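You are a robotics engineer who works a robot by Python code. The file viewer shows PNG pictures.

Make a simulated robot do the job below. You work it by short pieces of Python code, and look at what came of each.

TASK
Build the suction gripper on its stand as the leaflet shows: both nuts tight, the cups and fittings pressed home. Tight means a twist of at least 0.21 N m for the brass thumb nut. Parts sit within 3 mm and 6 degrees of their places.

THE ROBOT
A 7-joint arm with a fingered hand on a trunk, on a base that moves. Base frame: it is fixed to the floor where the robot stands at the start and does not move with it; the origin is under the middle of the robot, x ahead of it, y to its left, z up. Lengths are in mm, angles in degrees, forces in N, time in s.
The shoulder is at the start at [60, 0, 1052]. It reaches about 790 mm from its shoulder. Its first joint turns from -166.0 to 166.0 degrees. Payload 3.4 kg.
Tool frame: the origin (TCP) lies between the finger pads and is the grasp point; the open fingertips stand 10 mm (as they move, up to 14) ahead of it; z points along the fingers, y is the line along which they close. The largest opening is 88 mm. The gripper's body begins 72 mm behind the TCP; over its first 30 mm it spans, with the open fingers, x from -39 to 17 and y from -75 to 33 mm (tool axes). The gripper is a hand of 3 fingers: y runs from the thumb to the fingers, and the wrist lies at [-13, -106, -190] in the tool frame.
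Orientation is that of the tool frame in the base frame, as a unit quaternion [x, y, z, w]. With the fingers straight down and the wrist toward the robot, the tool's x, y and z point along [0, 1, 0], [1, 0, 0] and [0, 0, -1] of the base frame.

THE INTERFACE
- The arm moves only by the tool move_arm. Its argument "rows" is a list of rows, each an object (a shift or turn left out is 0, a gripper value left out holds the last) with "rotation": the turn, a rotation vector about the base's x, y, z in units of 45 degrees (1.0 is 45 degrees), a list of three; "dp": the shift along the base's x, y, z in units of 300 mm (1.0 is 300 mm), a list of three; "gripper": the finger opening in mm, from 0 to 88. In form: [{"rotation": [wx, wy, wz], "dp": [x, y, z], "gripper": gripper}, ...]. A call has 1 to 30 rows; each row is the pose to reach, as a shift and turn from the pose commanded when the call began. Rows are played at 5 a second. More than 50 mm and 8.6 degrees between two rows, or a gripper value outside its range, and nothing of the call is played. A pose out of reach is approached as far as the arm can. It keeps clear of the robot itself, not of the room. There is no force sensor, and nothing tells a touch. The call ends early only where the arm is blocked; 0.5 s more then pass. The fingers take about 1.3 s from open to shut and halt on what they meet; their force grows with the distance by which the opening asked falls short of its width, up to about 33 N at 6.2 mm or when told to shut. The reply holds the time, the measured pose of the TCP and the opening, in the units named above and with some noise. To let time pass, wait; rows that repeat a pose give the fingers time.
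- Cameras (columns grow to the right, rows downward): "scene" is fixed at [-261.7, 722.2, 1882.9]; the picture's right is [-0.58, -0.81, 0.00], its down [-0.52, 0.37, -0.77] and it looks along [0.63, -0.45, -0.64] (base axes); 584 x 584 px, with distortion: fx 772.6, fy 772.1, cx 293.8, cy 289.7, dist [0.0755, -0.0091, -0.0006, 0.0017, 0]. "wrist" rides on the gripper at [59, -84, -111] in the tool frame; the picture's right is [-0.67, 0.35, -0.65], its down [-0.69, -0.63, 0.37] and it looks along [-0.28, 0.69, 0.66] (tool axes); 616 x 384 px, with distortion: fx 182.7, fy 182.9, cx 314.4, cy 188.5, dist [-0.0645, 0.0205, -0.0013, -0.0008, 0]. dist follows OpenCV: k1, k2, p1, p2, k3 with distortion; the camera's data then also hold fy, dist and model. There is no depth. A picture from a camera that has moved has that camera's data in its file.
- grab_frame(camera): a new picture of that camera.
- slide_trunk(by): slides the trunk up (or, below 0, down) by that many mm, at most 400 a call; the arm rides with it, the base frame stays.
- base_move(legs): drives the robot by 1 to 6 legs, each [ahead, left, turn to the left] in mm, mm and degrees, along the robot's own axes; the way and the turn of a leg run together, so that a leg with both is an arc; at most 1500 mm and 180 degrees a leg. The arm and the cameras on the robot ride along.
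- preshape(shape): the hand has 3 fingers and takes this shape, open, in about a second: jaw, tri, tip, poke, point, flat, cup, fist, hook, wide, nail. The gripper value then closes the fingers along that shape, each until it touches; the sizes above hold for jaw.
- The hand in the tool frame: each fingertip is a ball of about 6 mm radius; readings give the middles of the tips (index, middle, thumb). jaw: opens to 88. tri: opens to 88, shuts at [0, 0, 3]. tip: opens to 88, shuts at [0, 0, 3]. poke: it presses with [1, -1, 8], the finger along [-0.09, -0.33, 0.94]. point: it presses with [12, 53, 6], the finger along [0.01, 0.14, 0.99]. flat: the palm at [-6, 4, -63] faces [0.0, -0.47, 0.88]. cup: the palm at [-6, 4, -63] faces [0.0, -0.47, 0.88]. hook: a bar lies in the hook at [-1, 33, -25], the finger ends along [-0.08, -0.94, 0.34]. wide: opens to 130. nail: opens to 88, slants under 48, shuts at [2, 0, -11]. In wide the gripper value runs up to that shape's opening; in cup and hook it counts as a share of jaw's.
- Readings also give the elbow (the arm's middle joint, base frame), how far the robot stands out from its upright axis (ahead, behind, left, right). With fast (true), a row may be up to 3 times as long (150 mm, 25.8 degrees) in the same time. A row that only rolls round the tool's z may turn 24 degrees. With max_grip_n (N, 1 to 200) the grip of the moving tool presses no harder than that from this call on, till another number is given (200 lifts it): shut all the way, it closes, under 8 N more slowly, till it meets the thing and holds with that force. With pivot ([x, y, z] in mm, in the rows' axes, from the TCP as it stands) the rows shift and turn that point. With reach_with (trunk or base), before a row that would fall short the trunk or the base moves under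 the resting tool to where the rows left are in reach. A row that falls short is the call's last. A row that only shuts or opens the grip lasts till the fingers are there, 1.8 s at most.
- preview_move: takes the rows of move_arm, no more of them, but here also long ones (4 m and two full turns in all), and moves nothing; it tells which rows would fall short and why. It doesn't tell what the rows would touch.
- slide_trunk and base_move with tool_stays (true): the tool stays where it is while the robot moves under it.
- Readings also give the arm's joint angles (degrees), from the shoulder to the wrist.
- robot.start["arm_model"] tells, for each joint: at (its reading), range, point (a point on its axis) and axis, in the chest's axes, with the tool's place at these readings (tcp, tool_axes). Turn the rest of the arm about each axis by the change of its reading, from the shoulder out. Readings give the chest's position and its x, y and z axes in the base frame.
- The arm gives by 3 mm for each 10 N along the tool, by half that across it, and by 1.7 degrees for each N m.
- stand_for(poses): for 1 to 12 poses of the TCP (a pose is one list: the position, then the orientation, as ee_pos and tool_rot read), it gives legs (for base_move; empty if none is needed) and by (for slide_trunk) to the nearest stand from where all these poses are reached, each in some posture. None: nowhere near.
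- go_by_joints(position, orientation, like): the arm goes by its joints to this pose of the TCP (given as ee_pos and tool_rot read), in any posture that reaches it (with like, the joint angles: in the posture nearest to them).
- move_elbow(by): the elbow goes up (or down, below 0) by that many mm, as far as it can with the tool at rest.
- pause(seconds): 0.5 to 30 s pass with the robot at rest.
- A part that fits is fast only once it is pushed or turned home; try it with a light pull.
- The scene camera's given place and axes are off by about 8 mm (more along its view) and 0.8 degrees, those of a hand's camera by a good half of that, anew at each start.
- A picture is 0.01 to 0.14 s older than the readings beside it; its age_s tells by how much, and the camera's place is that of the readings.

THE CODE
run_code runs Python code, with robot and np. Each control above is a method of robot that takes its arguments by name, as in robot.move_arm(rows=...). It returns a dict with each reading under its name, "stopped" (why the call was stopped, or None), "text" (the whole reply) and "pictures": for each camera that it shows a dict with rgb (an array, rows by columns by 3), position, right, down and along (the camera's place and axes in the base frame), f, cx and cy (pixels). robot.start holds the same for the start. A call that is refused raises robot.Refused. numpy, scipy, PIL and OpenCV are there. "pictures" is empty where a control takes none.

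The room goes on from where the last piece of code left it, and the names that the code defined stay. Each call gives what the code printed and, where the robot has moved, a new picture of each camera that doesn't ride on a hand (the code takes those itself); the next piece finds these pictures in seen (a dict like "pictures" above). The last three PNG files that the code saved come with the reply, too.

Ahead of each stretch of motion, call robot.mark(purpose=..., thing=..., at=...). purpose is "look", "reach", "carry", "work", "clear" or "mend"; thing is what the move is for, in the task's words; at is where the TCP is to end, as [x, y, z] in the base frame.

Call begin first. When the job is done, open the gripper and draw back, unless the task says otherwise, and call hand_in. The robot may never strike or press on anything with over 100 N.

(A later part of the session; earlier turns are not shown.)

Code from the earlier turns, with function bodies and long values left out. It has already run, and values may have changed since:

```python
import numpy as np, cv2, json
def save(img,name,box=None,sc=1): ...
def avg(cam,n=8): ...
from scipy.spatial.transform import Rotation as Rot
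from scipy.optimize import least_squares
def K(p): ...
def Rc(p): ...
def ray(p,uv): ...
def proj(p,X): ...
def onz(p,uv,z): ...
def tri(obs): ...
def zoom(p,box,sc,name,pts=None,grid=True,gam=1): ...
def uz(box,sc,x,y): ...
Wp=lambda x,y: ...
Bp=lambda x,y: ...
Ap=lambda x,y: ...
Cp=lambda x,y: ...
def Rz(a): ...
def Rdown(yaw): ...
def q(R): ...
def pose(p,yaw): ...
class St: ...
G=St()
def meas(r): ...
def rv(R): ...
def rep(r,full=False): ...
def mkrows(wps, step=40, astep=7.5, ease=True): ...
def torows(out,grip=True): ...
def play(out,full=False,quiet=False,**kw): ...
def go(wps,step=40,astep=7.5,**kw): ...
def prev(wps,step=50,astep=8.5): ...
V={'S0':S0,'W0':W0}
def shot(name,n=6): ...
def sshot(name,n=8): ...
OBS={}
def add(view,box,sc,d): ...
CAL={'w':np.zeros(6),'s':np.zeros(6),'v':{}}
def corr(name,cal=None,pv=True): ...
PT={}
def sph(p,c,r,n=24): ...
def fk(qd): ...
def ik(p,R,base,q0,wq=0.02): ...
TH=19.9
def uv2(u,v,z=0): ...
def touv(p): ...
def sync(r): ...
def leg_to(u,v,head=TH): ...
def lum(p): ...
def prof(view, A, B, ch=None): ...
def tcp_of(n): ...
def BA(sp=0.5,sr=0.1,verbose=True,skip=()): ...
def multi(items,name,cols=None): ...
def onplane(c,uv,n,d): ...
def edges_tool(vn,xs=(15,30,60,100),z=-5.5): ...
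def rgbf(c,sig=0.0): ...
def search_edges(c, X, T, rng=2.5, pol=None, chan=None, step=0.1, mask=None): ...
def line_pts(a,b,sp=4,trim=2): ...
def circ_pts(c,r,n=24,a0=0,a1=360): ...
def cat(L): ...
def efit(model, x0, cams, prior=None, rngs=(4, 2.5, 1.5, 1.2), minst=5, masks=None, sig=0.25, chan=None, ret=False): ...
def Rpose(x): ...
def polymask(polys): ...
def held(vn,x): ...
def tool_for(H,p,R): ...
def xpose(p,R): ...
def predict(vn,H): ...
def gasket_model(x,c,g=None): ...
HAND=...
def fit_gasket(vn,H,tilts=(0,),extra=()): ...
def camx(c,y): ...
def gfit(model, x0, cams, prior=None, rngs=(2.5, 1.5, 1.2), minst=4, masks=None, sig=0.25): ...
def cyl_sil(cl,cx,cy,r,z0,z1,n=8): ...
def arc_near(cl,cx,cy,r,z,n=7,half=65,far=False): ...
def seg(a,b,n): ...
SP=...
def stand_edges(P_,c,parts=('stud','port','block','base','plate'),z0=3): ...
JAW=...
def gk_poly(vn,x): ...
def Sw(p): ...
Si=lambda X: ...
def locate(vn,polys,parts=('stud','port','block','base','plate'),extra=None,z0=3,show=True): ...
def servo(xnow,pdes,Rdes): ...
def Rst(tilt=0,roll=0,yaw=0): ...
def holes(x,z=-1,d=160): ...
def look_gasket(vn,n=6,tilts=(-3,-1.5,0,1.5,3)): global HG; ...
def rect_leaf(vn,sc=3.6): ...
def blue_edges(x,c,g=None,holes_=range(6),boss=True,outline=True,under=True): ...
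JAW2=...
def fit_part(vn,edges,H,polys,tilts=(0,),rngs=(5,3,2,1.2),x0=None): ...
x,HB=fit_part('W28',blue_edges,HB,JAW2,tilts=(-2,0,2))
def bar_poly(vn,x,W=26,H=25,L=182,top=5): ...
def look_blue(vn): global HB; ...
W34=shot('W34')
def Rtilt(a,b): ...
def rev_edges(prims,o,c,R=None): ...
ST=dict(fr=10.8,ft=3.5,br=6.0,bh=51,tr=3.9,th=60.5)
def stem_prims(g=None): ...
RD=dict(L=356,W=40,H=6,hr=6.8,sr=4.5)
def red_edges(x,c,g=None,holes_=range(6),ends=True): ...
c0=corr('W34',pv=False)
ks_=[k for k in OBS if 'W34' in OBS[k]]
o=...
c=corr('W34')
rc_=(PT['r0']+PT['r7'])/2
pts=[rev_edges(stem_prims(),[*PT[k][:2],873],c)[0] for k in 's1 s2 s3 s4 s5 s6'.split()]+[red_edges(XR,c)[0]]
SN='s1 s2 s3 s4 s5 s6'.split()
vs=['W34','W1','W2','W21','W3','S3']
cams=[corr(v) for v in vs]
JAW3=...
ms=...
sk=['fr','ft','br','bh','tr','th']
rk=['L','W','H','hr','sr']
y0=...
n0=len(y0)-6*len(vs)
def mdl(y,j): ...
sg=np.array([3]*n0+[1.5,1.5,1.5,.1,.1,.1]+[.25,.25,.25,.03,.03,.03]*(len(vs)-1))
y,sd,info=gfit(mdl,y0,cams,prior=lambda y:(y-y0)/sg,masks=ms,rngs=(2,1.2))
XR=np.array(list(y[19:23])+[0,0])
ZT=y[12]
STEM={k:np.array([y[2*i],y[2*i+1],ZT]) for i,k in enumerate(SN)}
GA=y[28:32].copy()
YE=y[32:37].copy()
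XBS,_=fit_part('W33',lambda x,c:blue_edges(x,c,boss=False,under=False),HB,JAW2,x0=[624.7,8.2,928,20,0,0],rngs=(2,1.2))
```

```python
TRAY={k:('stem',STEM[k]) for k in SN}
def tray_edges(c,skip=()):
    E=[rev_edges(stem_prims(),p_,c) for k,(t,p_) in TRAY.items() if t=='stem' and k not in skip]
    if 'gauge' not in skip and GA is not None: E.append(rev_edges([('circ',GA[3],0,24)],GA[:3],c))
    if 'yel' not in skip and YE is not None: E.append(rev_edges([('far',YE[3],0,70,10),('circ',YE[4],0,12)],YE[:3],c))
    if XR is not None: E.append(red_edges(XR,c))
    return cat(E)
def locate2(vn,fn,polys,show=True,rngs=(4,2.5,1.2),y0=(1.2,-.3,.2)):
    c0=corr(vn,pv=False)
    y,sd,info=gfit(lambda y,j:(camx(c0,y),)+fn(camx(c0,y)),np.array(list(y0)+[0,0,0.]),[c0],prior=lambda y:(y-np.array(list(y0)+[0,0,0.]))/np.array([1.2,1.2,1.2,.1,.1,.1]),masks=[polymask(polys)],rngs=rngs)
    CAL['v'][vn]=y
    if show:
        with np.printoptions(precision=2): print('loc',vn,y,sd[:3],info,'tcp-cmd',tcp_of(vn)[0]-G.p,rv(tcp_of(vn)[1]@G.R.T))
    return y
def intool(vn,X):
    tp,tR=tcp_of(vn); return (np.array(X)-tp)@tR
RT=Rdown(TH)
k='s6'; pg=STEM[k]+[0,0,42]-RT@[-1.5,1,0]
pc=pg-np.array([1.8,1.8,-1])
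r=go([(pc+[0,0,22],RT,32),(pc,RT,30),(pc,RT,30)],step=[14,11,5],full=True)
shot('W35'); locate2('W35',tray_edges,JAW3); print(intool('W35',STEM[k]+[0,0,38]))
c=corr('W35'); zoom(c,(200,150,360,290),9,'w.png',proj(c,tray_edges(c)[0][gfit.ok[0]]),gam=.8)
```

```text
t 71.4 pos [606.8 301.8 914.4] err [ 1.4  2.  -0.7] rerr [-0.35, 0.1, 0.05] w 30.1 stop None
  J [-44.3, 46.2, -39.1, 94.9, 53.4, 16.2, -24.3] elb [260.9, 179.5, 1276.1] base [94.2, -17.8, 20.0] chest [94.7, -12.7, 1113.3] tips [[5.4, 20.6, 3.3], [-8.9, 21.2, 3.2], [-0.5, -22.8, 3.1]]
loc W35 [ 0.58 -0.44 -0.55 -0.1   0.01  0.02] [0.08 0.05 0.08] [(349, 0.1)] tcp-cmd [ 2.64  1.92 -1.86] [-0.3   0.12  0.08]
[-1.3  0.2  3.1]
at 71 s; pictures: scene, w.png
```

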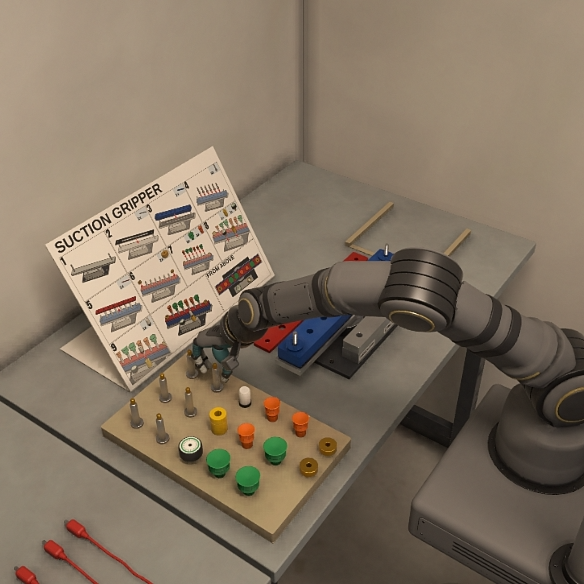

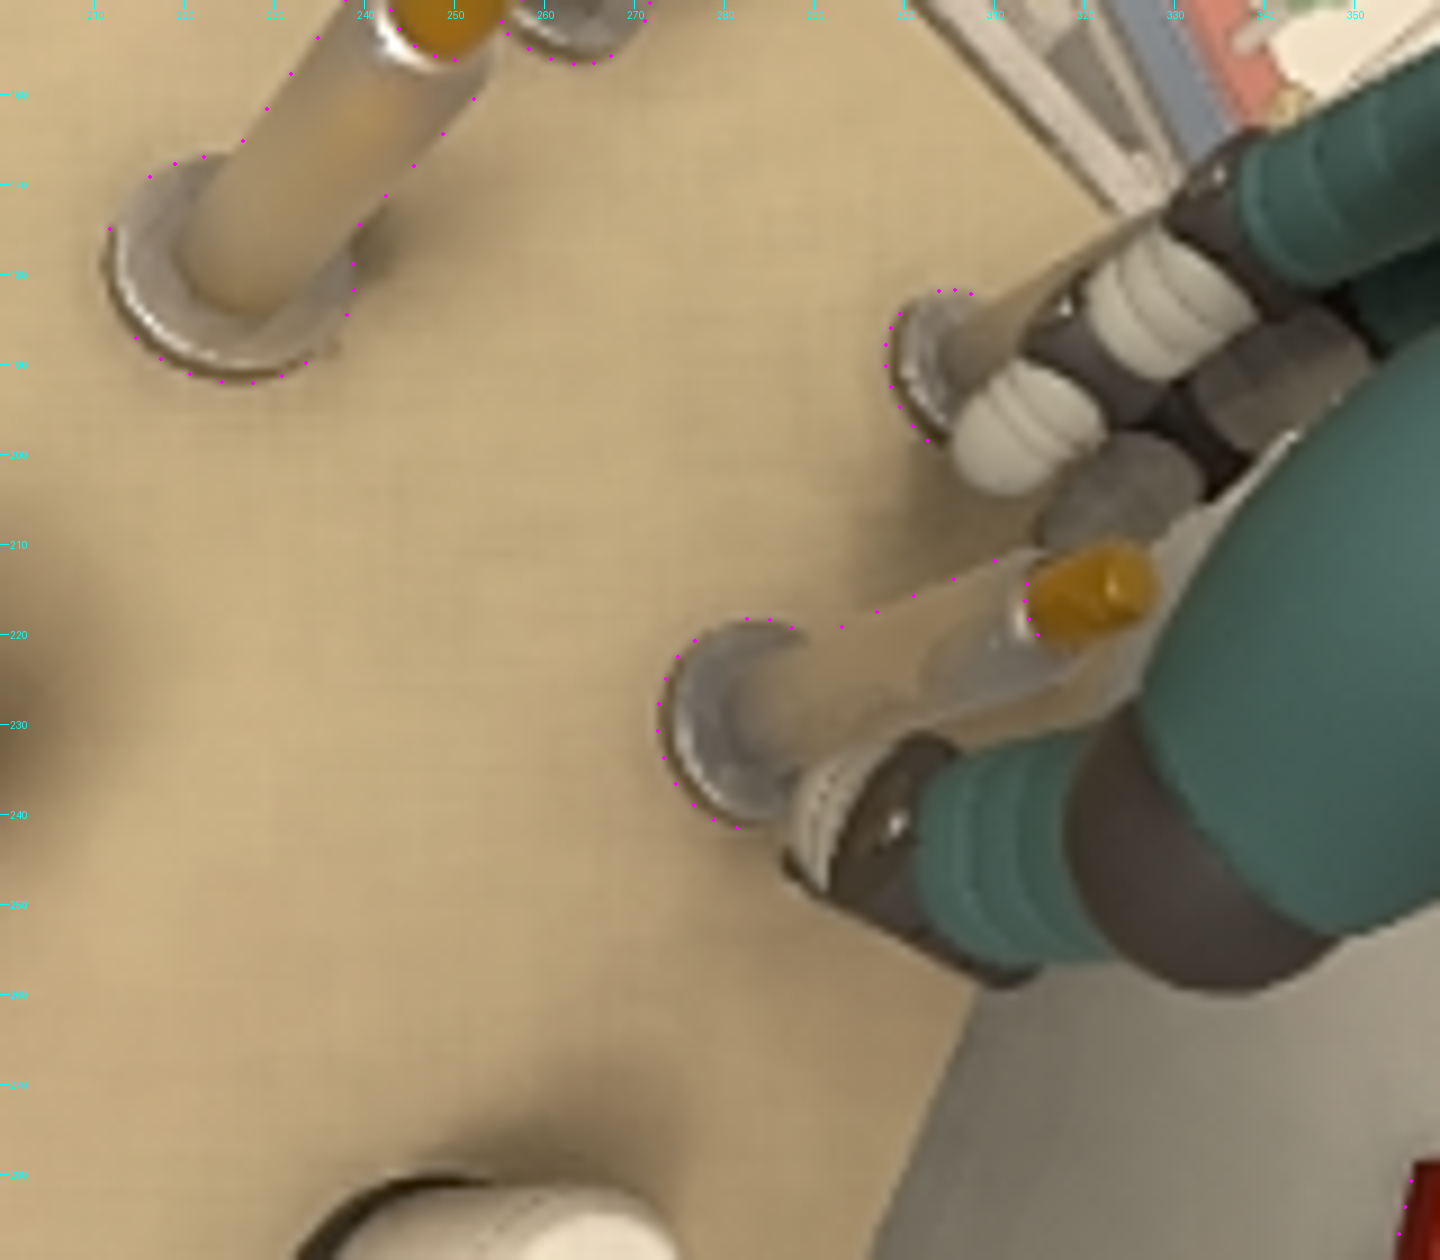

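```python
p=G.p.copy()
r=play([(p,RT,0)],full=True,max_grip_n=12)
r=play([(p,RT,0)]*2,full=True)
shot('W36')
robot.mark(purpose='carry',thing='stem 1',at=Sw([0,-112.5,69]).tolist())
r=go([(p+[0,0,24],RT,0),(p+[0,0,45],RT,0)],step=[6,11],full=True)
shot('W37'); sshot('S37')
multi([(V['W36'],(250,170,350,270),8,None,.8),(V['W37'],(250,170,350,270),8,None,.8),(V['S37'],(185,320,255,400),10,None,.8)],'w.png',2)
```

```text
t 73.0 pos [606.5 302.  914.5] err [ 1.1  2.2 -0.6] rerr [-0.28, 0.2, 0.05] w 2.8 stop None
  J [-44.3, 46.2, -39.0, 94.9, 53.4, 16.2, -24.4] elb [260.9, 179.5, 1276.1] base [94.2, -17.8, 20.0] chest [94.7, -12.7, 1113.3] tips [[5.2, 4.0, 4.0], [-8.9, 6.1, 3.8], [-0.4, -9.6, 2.5]]
t 74.0 pos [606.8 301.6 914.7] err [ 1.4  1.8 -0.4] rerr [-0.25, 0.04, 0.05] w 1.3 stop None
  J [-44.3, 46.1, -39.1, 94.9, 53.3, 16.2, -24.3] elb [260.9, 179.5, 1276.1] base [94.2, -17.8, 20.0] chest [94.7, -12.8, 1113.3] tips [[5.6, -3.0, 1.9], [-9.6, 9.4, 3.6], [-0.2, -7.2, 1.8]]
t 75.8 pos [606.3 300.7 958.7] err [ 0.9  0.9 -1.4] rerr [-0.25, 0.04, 0.14] w 1.1 stop None
  J [-49.3, 42.5, -46.3, 94.7, 48.2, 22.4, -19.1] elb [242.3, 176.9, 1288.8] base [94.2, -17.8, 20.0] chest [94.7, -12.8, 1113.3] tips [[5.5, -1.8, 2.0], [-9.2, 10.2, 2.5], [-0.2, -7.2, 1.8]]
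at 76 s; pictures: scene, w.png
```

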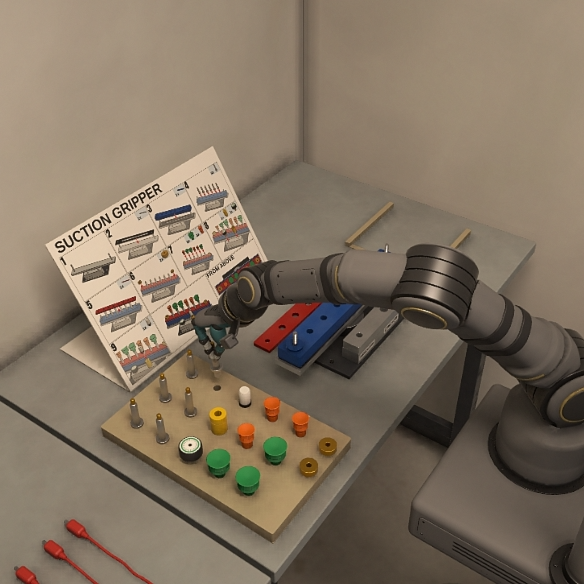

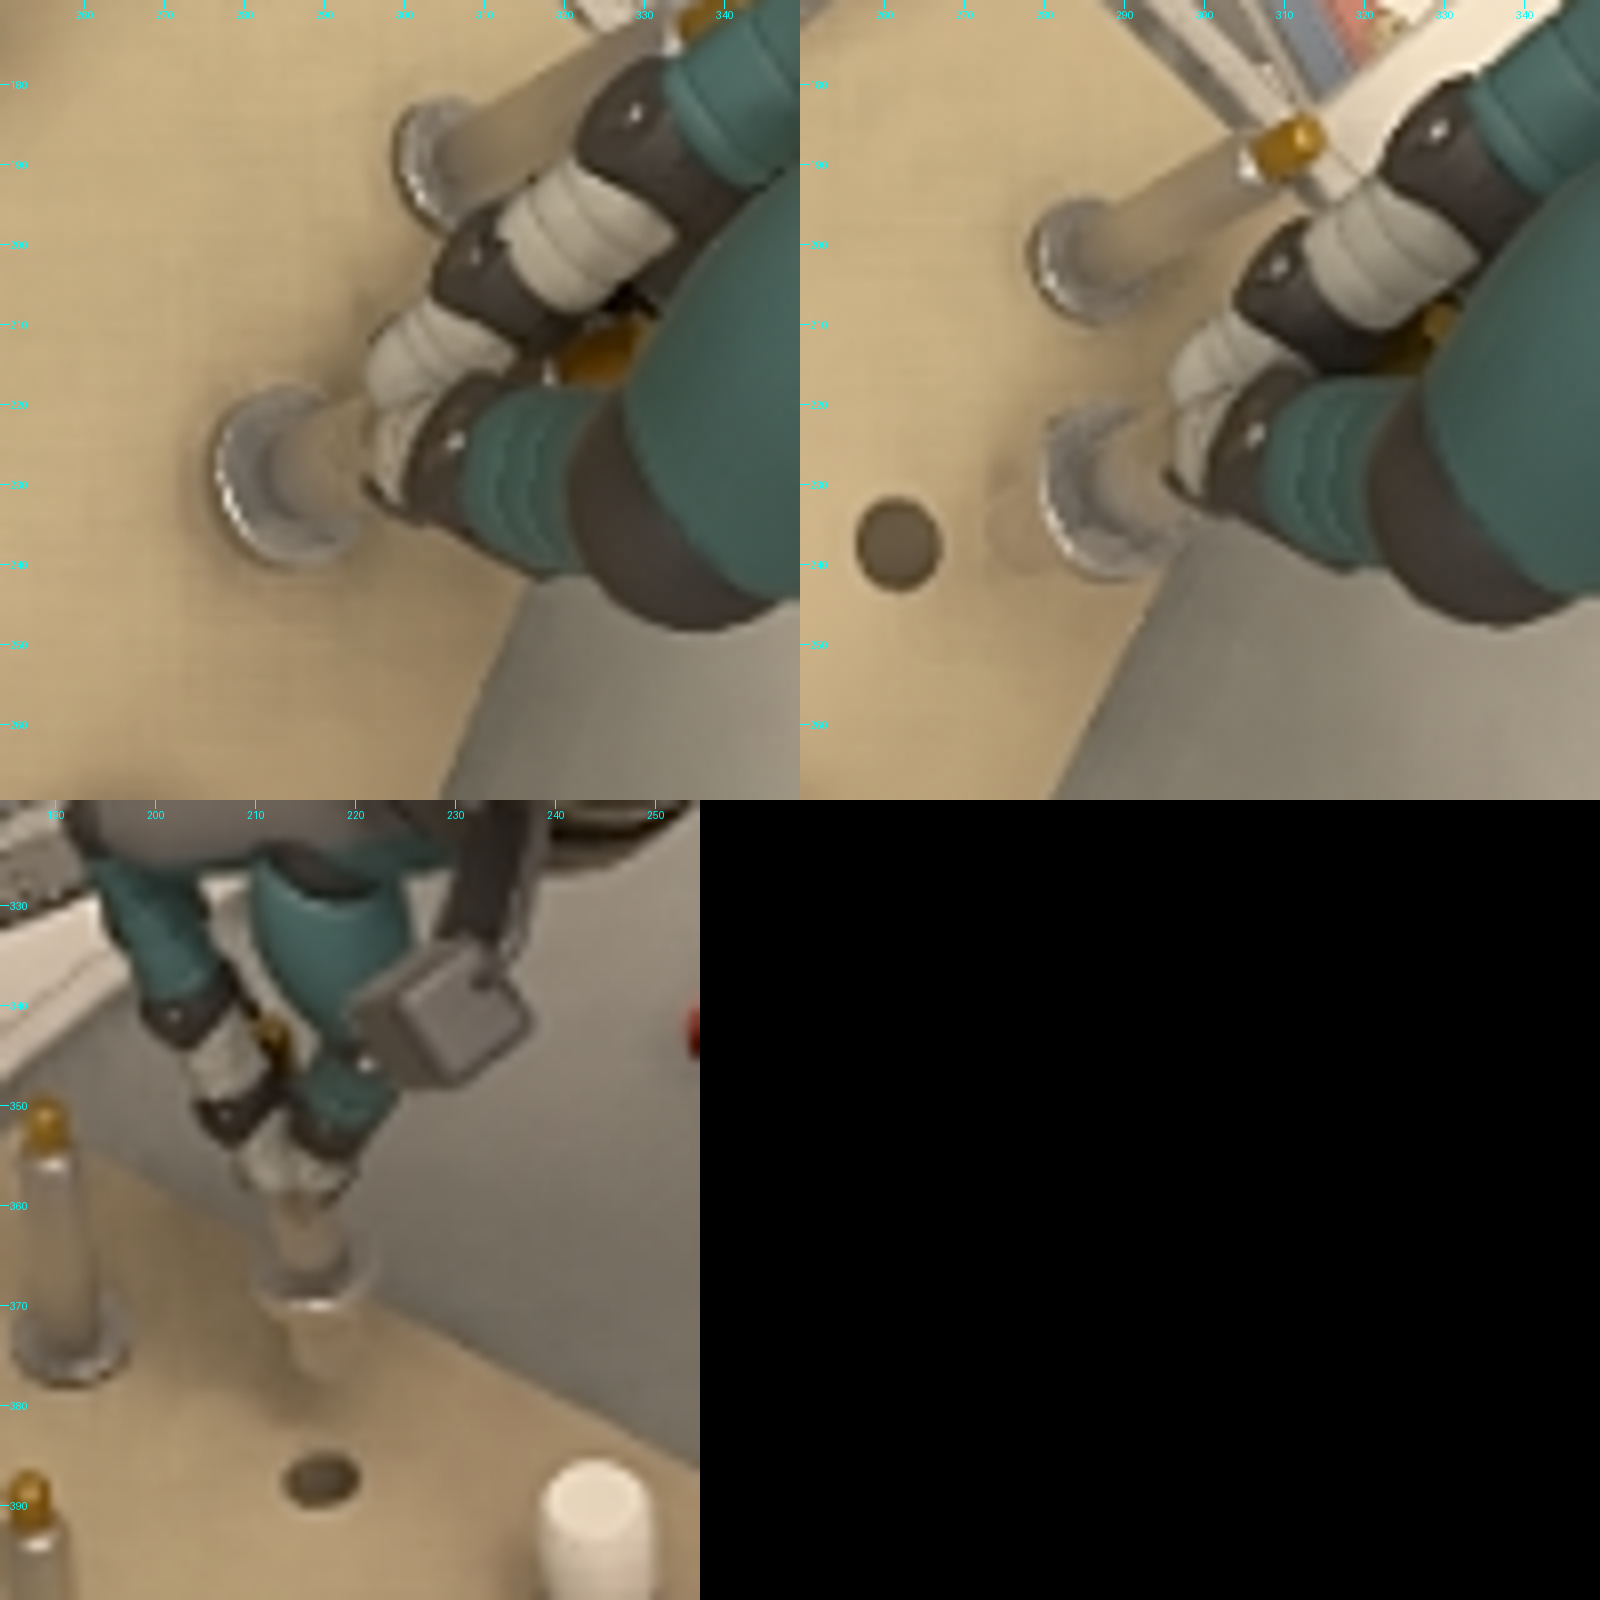

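```python
def hole(i): return XBS[:3]+Rpose(XBS)@[0,112.5-45*i,0]
HS=(np.array([-4.5,1.5,41.2]),RT.T@np.eye(3))
tgt=hole(5)+[0,0,30]; pt=tgt-RT@HS[0]-np.array([1.5,0,-.5])
p=G.p.copy()
r=go([(uv2(668,45,1005),RT,0),(uv2(625,-200,1012),RT,0),(pt+[2,10,5],RT,0),(pt,RT,0),(pt,RT,0)],step=[25,42,30,7,5],full=True)
shot('W38'); sshot('S38')
SHUT=[[(294,215),(302,203),(322,175),(345,155),(380,140),(616,130),(616,384),(490,384),(462,345),(443,295),(415,265),(397,238),(345,252),(315,245),(294,234)]]
STEMP=[[(268,215),(300,215),(300,246),(268,246)]]
def stand_all(c,holes_=range(6),red=True):
    E=[stand_edges(SP,c,('port','block','base')),blue_edges(XBS,c,boss=False,under=False,holes_=holes_)]
    R=Rz(SP['yaw']);o=np.array([SP['x'],SP['y'],SP['z']]);cl=R.T@(c['position']-o)
    X,T=cat([cyl_sil(cl,0,sy*SP['sd'],SP['sr'],38,55,6) for sy in(1,-1)]); E.append((X@R.T+o,T@R.T))
    return cat(E)
locate2('W38',stand_all,SHUT+STEMP)
c=corr('W38'); zoom(c,(0,0,616,384),2.5,'w2.png',proj(c,stand_all(c)[0][gfit.ok[0]]),gam=.8)
multi([(V['W38'],(250,195,320,265),12,None,.7),(V['S38'],(335,215,405,295),10,None,.7)],'w.png',2)
```

```text
t 79.3 pos [ 658.8  -94.3 1000.1] err [ 0.5 -0.6 -0.2] rerr [-0.19, 0.13, 0.14] w 2.9 stop None
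  J [8.9, 35.3, -40.3, 92.7, 67.6, 47.5, -81.8] elb [323.7, 16.3, 1313.2] base [94.2, -17.8, 20.0] chest [95.5, -15.1, 1112.8] tips [[5.1, -0.6, 2.2], [-10.0, 8.8, 3.1], [1.1, -7.1, 1.9]]
loc W38 [ 1.23  0.43 -0.03  0.03 -0.13 -0.02] [0.21 0.14 0.09] [(199, 0.12)] tcp-cmd [ 1.22  0.14 -0.97] [-0.1   0.01  0.1 ]
at 79 s; pictures: scene, w2.png, w.png
```

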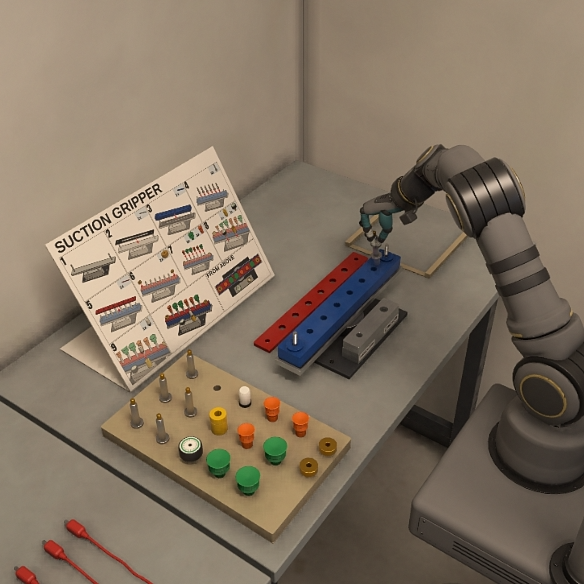

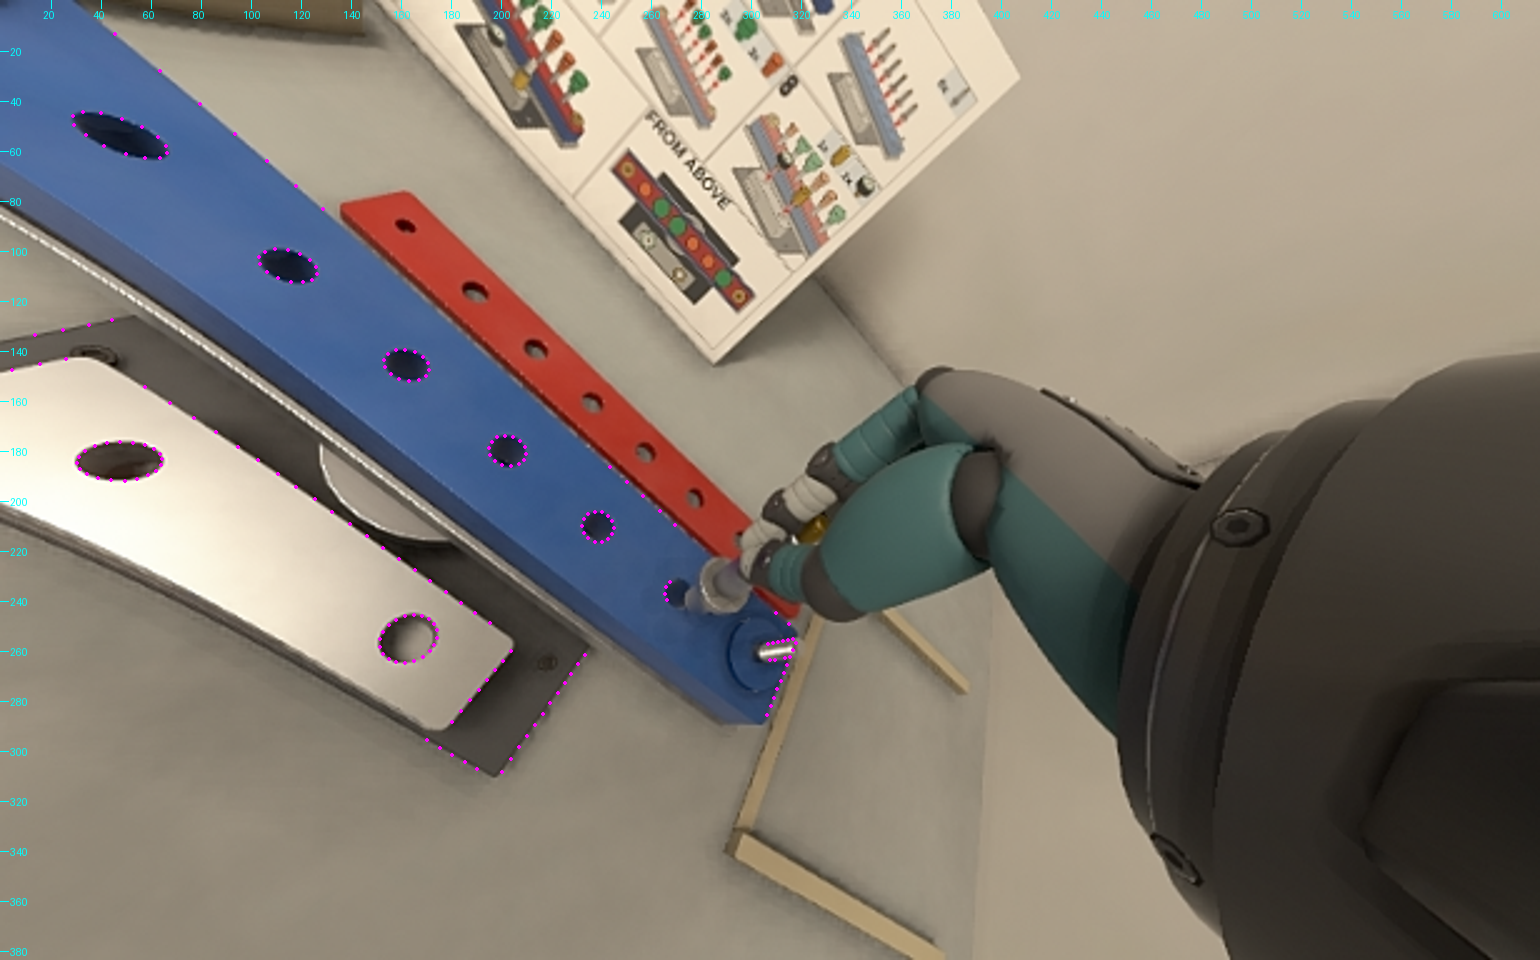

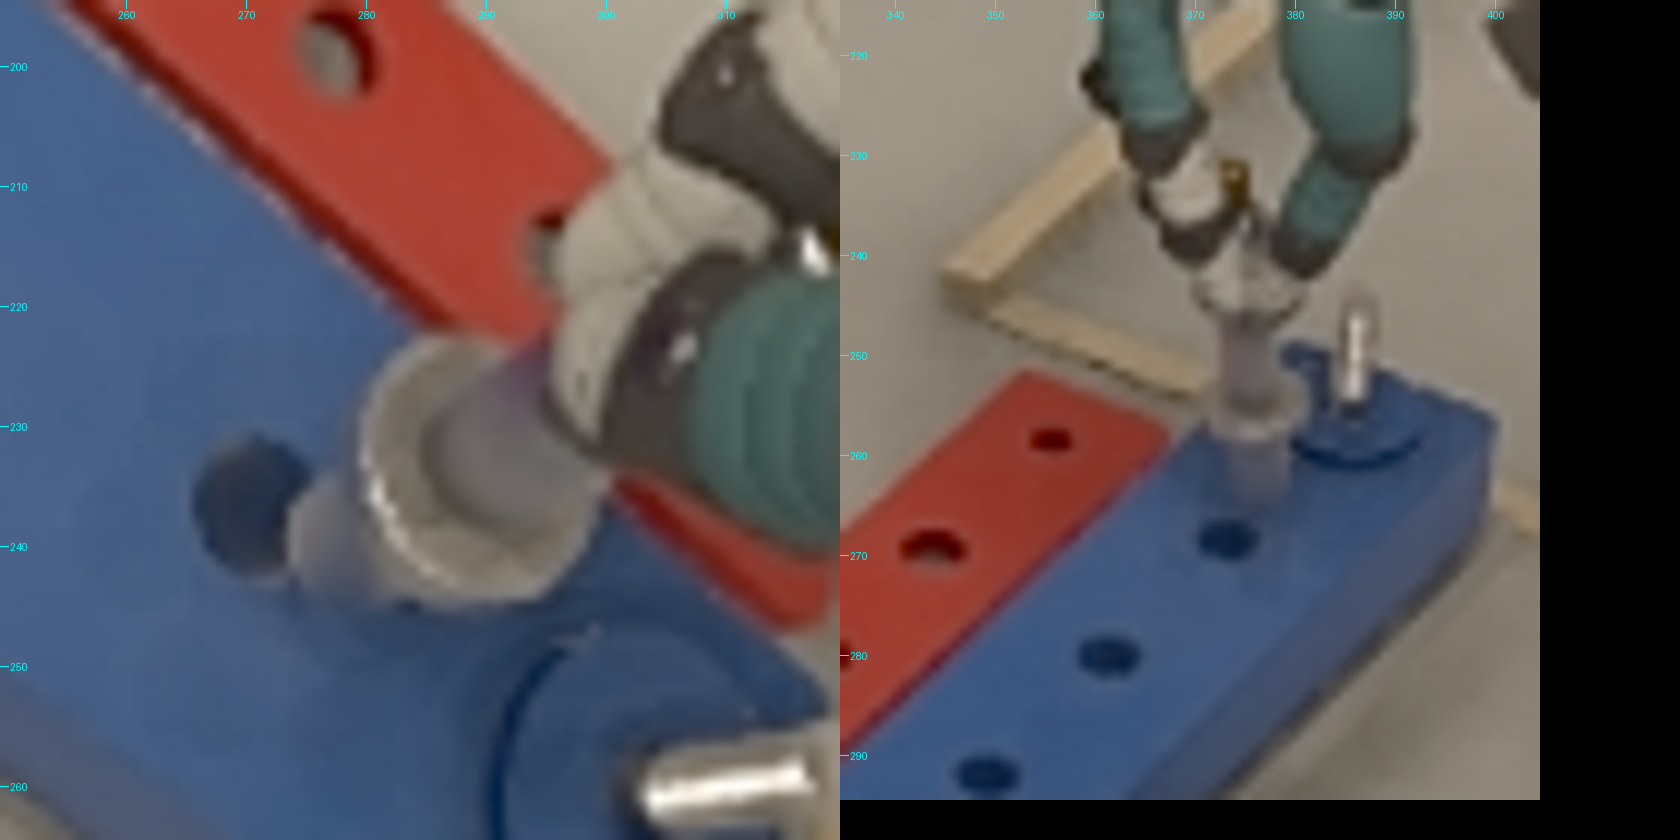

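```python
ST['sl']=20.
def held_stem_prims(g,scene=False):
    if scene: return [('cyl',g['br'],-g['sl']+3,-8,3),('cyl',g['br'],14,24,4),('cyl',g['fr'],1,3,1),('far',g['tr']-.5,g['th']-.3,60,4)]
    return [('near',g['fr'],0.4,80,14),('side',g['fr'],g['ft']-.4,100,135,4),('near',g['br'],g['ft'],80,8),('cyl',g['br'],12,20,3),('near',g['br']-.5,-g['sl']+.4,75,9),('cyl',g['br'],-g['sl']+2,-g['sl']+7,3)]
def axis_at(y,z): return y[:3]+Rtilt(y[3],y[4])@[0,0,z]
def fit_stem(vn,sn,y0,grip,gz,free_sl=False,rngs=(4,2.5,1.5,1.2)):
    cams=[corr(vn)]+([corr(sn)] if sn else []); tp,tR=tcp_of(vn)
    def mdl(y,j):
        g=dict(ST,sl=y[5]); return (cams[j],)+rev_edges(held_stem_prims(g,j==1),y[:3],cams[j],Rtilt(y[3],y[4]))
    def pr(y): return np.concatenate([((axis_at(y,gz)-tp)@tR-grip)/[.8,.8,.7],[(y[5]-ST['sl'])/(3 if free_sl else .05)],y[3:5]/15])
    y,sd,info=gfit(mdl,list(y0[:5])+[ST['sl']],cams,prior=pr,masks=[polymask(SHUT),None][:len(cams)],rngs=rngs,minst=3)
    with np.printoptions(precision=2): print('stem',y,sd,info,'grip',(axis_at(y,gz)-tp)@tR)
    fit_stem.pts=[proj(cams[j],mdl(y,j)[1][gfit.ok[j]]) for j in range(len(cams))]
    return y
tp,tR=tcp_of('W38'); c=corr('W38')
fc=onplane(c,(289.6,233.3),[0,0,1],tp[2]-41.2+2); g_=tp+tR@[-4.3,1.5,2.5]; a=(g_-fc)/np.linalg.norm(g_-fc); print(fc,a)
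y0=[*(fc-2*a),np.degrees(-a[1]),np.degrees(a[0])]
y=fit_stem('W38','S38',y0,np.array([-4.3,1.5,2.5]),38.7,True)
print('bottom-hole',axis_at(y,-y[5])-hole(5))
multi([(V['W38'],(250,195,320,265),12,fit_stem.pts[0],.7),(V['S38'],(355,220,395,275),14,np.vstack([fit_stem.pts[1],proj(corr('S38'),circ_pts(hole(5),6.5,12)[0])]),.7)],'w.png',2)
```

```text
[ 664.1 -101.   960.1] [-0.   0.1  1. ]
stem [ 661.48 -100.71  959.76   -6.49    3.07   19.14] [0.23 0.1  0.33 0.32 0.48 0.46] [(41, 0.17), (19, 0.18)] grip [-3.97  2.85  1.13]
bottom-hole [-2.3 -5.4 12.2]
at 79 s; pictures: w.png
```

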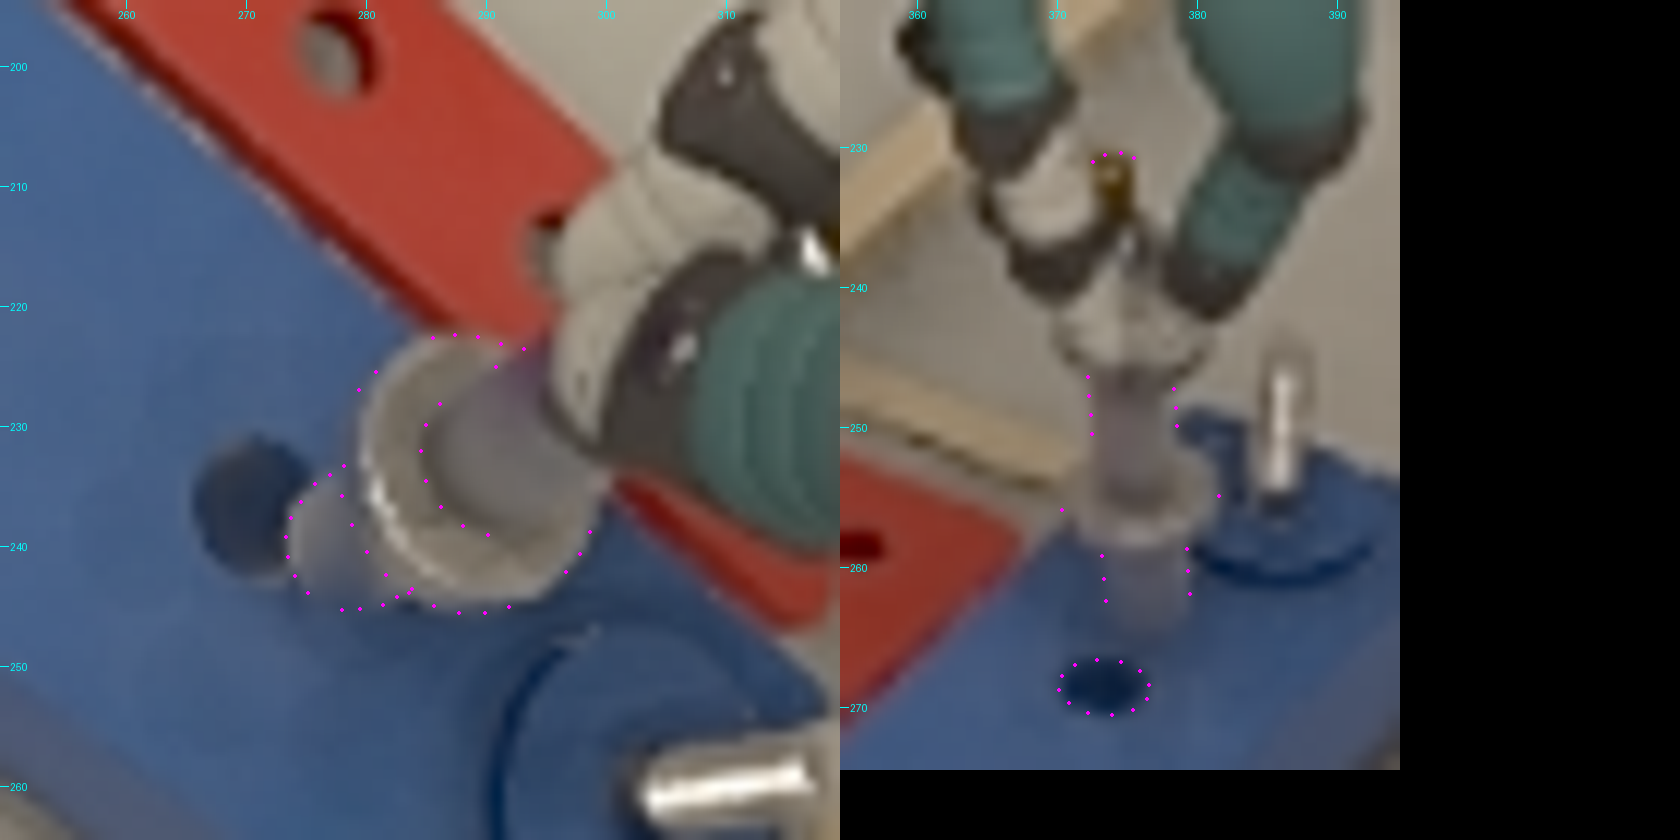

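```python
ST['sl']=19.5
def servo_ax(y,zref,target,gain=1.):
    dR=Rtilt(y[3]*gain,y[4]*gain).T; return np.array(target)+dR@(G.p-axis_at(y,zref)),dR@G.R
def held_ax(vn,y):
    tp,tR=tcp_of(vn); return tR.T@(y[:3]-tp),tR.T@Rtilt(y[3],y[4])[:,2]
def pred_ax(vn,H):
    tp,tR=tcp_of(vn); a=tR@H[1]; return np.array([*(tp+tR@H[0]),np.degrees(np.arcsin(-a[1])),np.degrees(np.arcsin(a[0]))])
HS=held_ax('W38',y)
pt,Rt=servo_ax(y,-19.5,hole(5)+[0,0,3])
r=go([(pt,Rt,0),(pt,Rt,0),(pt,Rt,0)],step=4,astep=2.5,full=True)
NV=[39]
def nv():
    NV[0]+=1; return 'W%d'%NV[0],'S%d'%NV[0]
def look_stem(i,grip=np.array([-4.1,2.2,1.8]),free=range(6),y0=None):
    global HS
    w,s_=nv(); shot(w); sshot(s_)
    locate2(w,lambda c:stand_all(c,holes_=[j for j in free if j!=i]),SHUT+STEMP)
    y=fit_stem(w,s_,pred_ax(w,HS) if y0 is None else y0,grip,38.7); HS=held_ax(w,y)
    with np.printoptions(precision=2): print('bottom-hole',axis_at(y,-ST['sl'])-hole(i))
    u,v=proj(corr(s_),hole(i))[0].astype(int)
    multi([(V[w],(250,195,320,265),12,np.vstack([fit_stem.pts[0],proj(corr(w),circ_pts(hole(i),6.5,12)[0])]),.7),(V[s_],(u-20,v-45,u+20,v+10),14,fit_stem.pts[1],.7)],'w.png',2)
    return y
y=look_stem(5)
```

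```text
t 80.3 pos [658.2 -95.  990.7] err [ 0.8  0.1 -1.1] rerr [-0.24, -0.21, 0.15] w 2.9 stop None
  J [15.1, 35.7, -36.0, 94.5, 76.3, 50.1, -89.6] elb [325.6, 2.2, 1310.5] base [94.2, -17.8, 20.0] chest [95.4, -15.1, 1112.8] tips [[5.1, -0.6, 2.2], [-10.0, 8.8, 3.1], [1.1, -7.1, 1.9]]
loc W40 [ 0.3  -1.38  0.78  0.05 -0.08 -0.03] [0.21 0.13 0.1 ] [(213, 0.1)] tcp-cmd [ 1.31 -0.58 -0.77] [-0.16 -0.37  0.09]
stem [663.32 -98.35 950.8   -0.26  -0.15  19.5 ] [0.24 0.08 0.34 0.32 0.38 0.05] [(36, 0.19), (18, 0.2)] grip [-4.07  3.26  1.56]
bottom-hole [ 0.64 -1.    2.75]
at 80 s; pictures: scene, w.png
```

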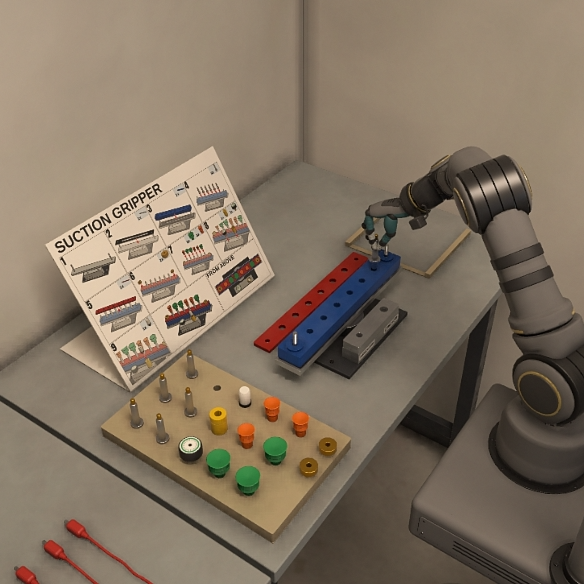

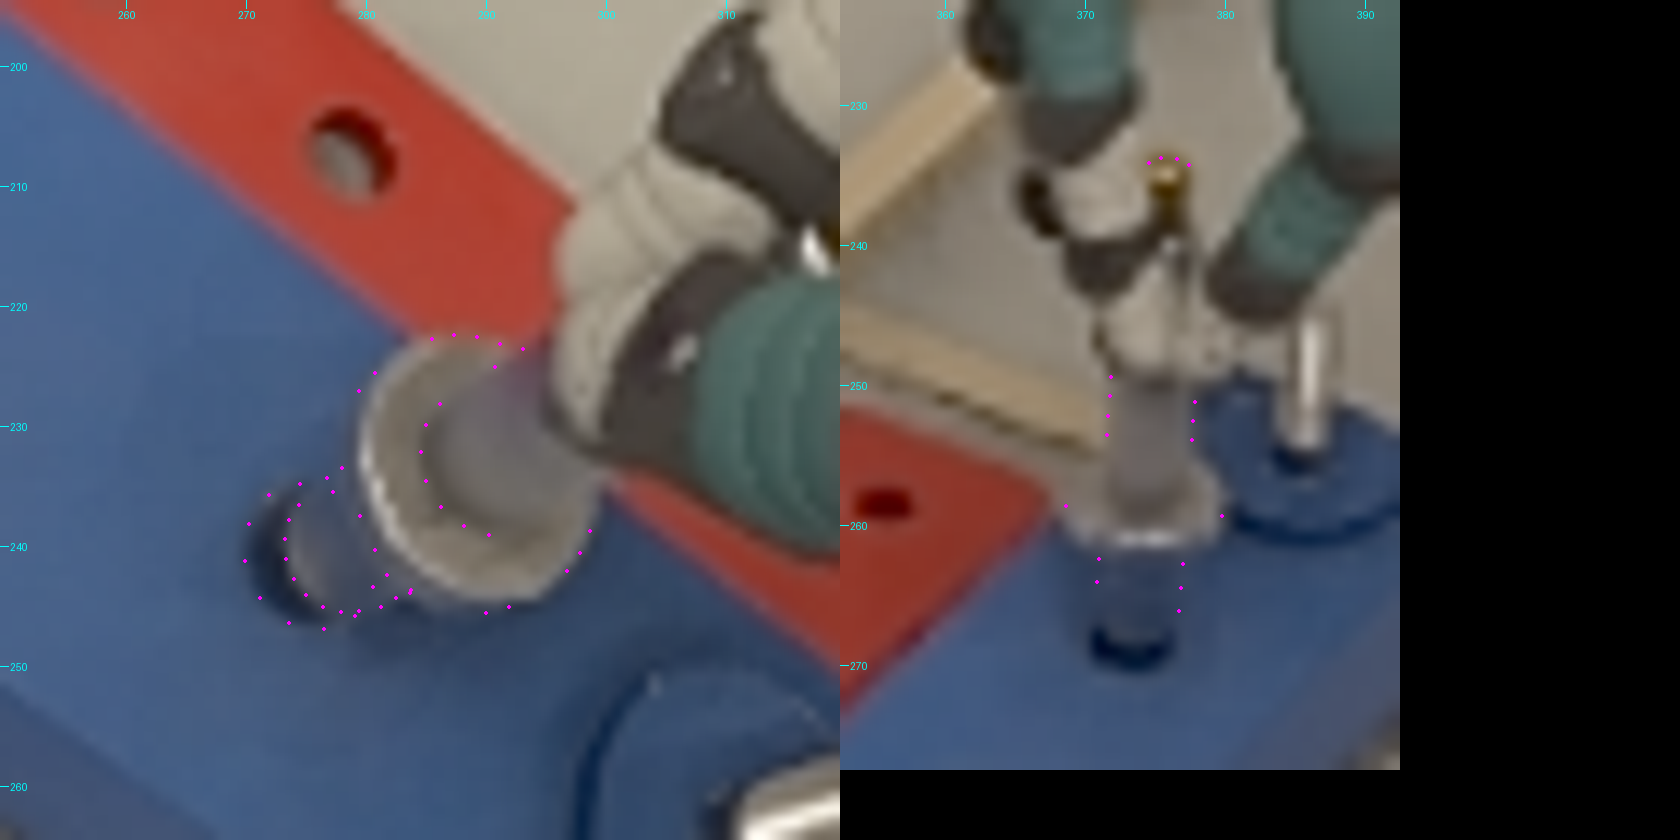

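```python
p1=G.p+[-.6,1.0,0]
r=go([(p1+[0,0,-1],None,0),(p1+[0,0,-9],None,0),(p1+[0,0,-9],None,0)],step=2.7,full=True)
y=look_stem(5)
```

```text
t 81.5 pos [657.6 -92.9 982.1] err [ 0.8  1.2 -0.7] rerr [0.09, 0.26, 0.19] w 2.8 stop None
  J [15.5, 36.5, -35.3, 94.7, 77.1, 49.9, -90.4] elb [331.0, -0.4, 1306.5] base [94.2, -17.8, 20.0] chest [95.5, -15.1, 1112.8] tips [[5.1, -0.6, 2.2], [-10.2, 8.1, 2.9], [0.4, -6.8, 2.3]]
loc W41 [ 0.8  -1.07  0.53  0.   -0.12 -0.01] [0.19 0.12 0.1 ] [(210, 0.1)] tcp-cmd [ 1.28 -0.4   0.12] [0.02 0.12 0.1 ]
stem [663.68 -97.2  943.41  -0.77  -1.4   19.5 ] [0.29 0.1  0.41 0.39 0.41 0.05] [(39, 0.36), (16, 0.48)] grip [-3.77  3.57  0.86]
bottom-hole [ 1.43 -0.02 -4.63]
at 82 s; pictures: scene, w.png
```

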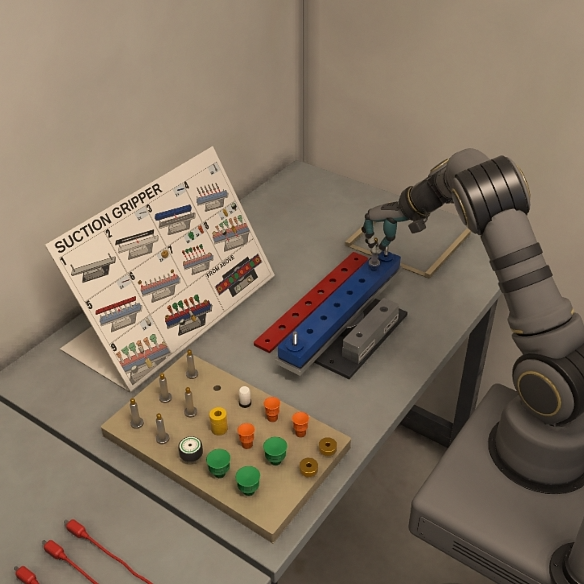

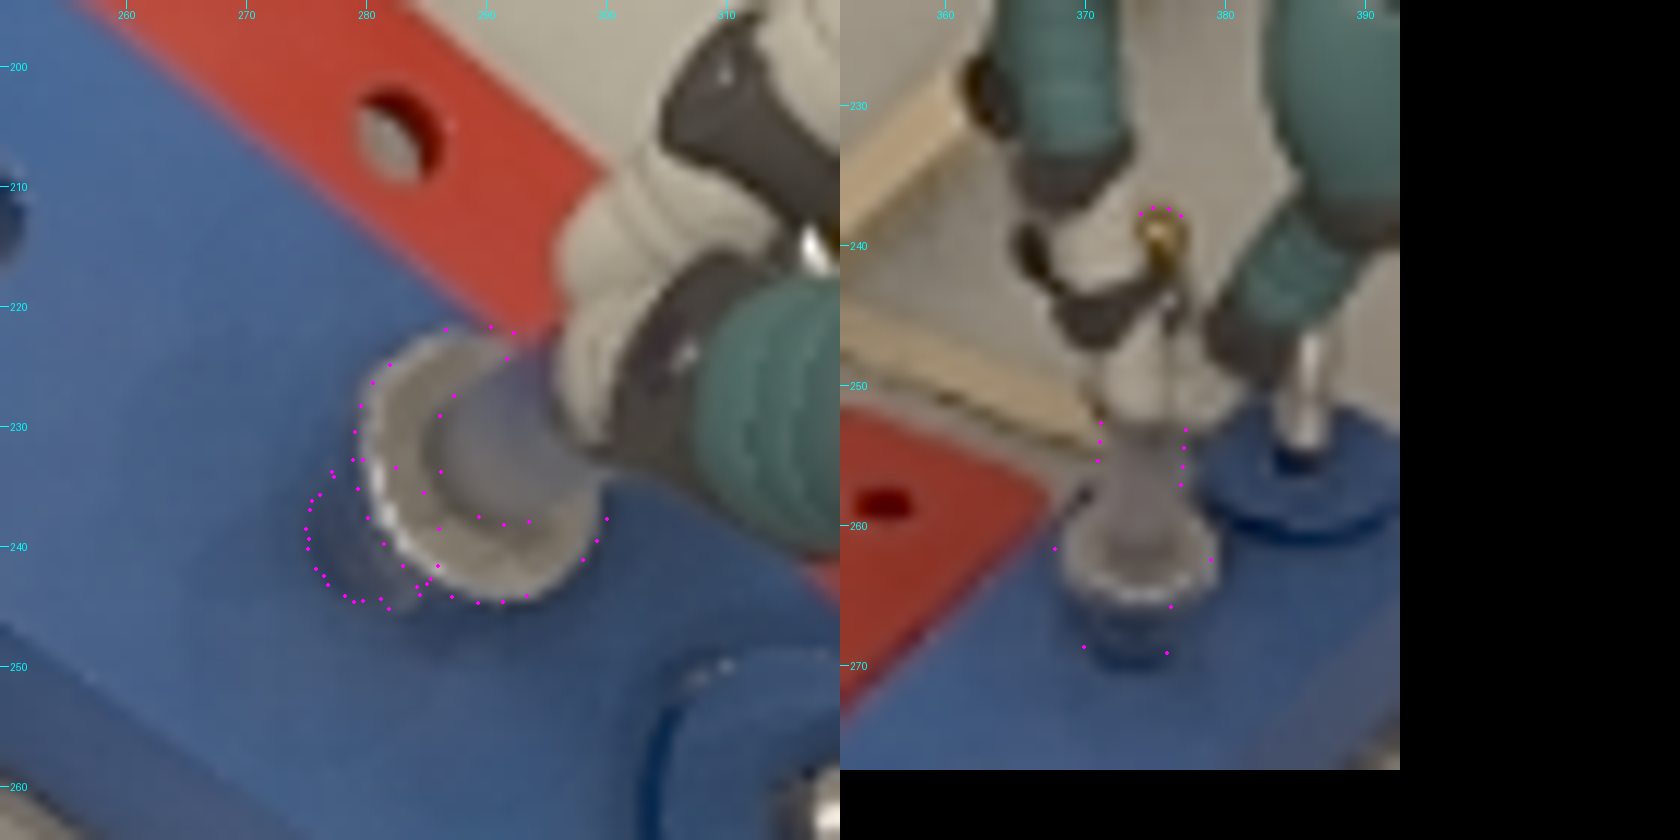

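```python
p1=G.p+[-.2,0,-15]
r=go([(p1,None,0),(p1,None,0)],step=3.8,full=True)
w,s_=nv(); shot(w); locate2(w,lambda c:stand_all(c,holes_=range(5)),SHUT+STEMP)
robot.mark(purpose='clear',thing='stem 1',at=(p1+[0,0,40]).tolist())
r=play([(p1,G.R,30)],full=True)
r=go([(p1+[0,0,28],None,30),(p1+[2,4,42],RT,30)],step=[14,14],astep=4,full=True)
w2,s2=nv(); shot(w2); sshot(s2)
u,v=proj(corr(s2),hole(5))[0].astype(int)
multi([(V[w],(250,195,320,265),10,None,.7),(V[w2],(240,195,330,275),9,None,.7),(V[s2],(u-25,v-45,u+25,v+15),12,None,.7)],'w.png',2)
```

```text
t 83.1 pos [657.9 -94.1 967. ] err [ 1.3 -0.  -0.8] rerr [0.1, 0.27, 0.03] w 2.3 stop None
  J [16.4, 38.1, -34.0, 94.9, 79.1, 49.0, -92.6] elb [334.9, -2.5, 1301.2] base [94.2, -17.8, 20.0] chest [95.2, -15.0, 1112.9] tips [[3.6, -2.9, 1.0], [-9.0, 9.3, 4.1], [-0.7, -9.6, 1.7]]
loc W42 [-0.25 -0.43  0.34  0.02 -0.07  0.04] [0.18 0.11 0.09] [(204, 0.12)] tcp-cmd [ 2.13 -0.07  0.42] [0.11 0.06 0.06]
t 84.6 pos [657.9 -94.2 966.1] err [ 1.3 -0.1 -1.7] rerr [0.12, 0.1, 0.18] w 30.6 stop None
  J [16.4, 38.2, -34.0, 95.0, 79.2, 48.9, -92.7] elb [334.9, -2.5, 1301.2] base [94.2, -17.8, 20.0] chest [95.4, -15.1, 1112.8] tips [[5.4, 20.2, 3.1], [-9.8, 20.5, 3.2], [-0.7, -22.0, 2.0]]
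t 85.9 pos [ 659.7  -89.5 1009.5] err [ 1.1  0.6 -0.3] rerr [0.03, -0.16, 0.05] w 30.7 stop None
  J [8.8, 33.5, -39.7, 92.6, 65.6, 47.2, -79.9] elb [316.2, 17.9, 1317.4] base [94.2, -17.8, 20.0] chest [95.4, -15.0, 1112.8] tips [[5.4, 20.2, 3.1], [-9.8, 20.5, 3.2], [-0.7, -22.0, 2.0]]
at 86 s; pictures: scene, w.png
```

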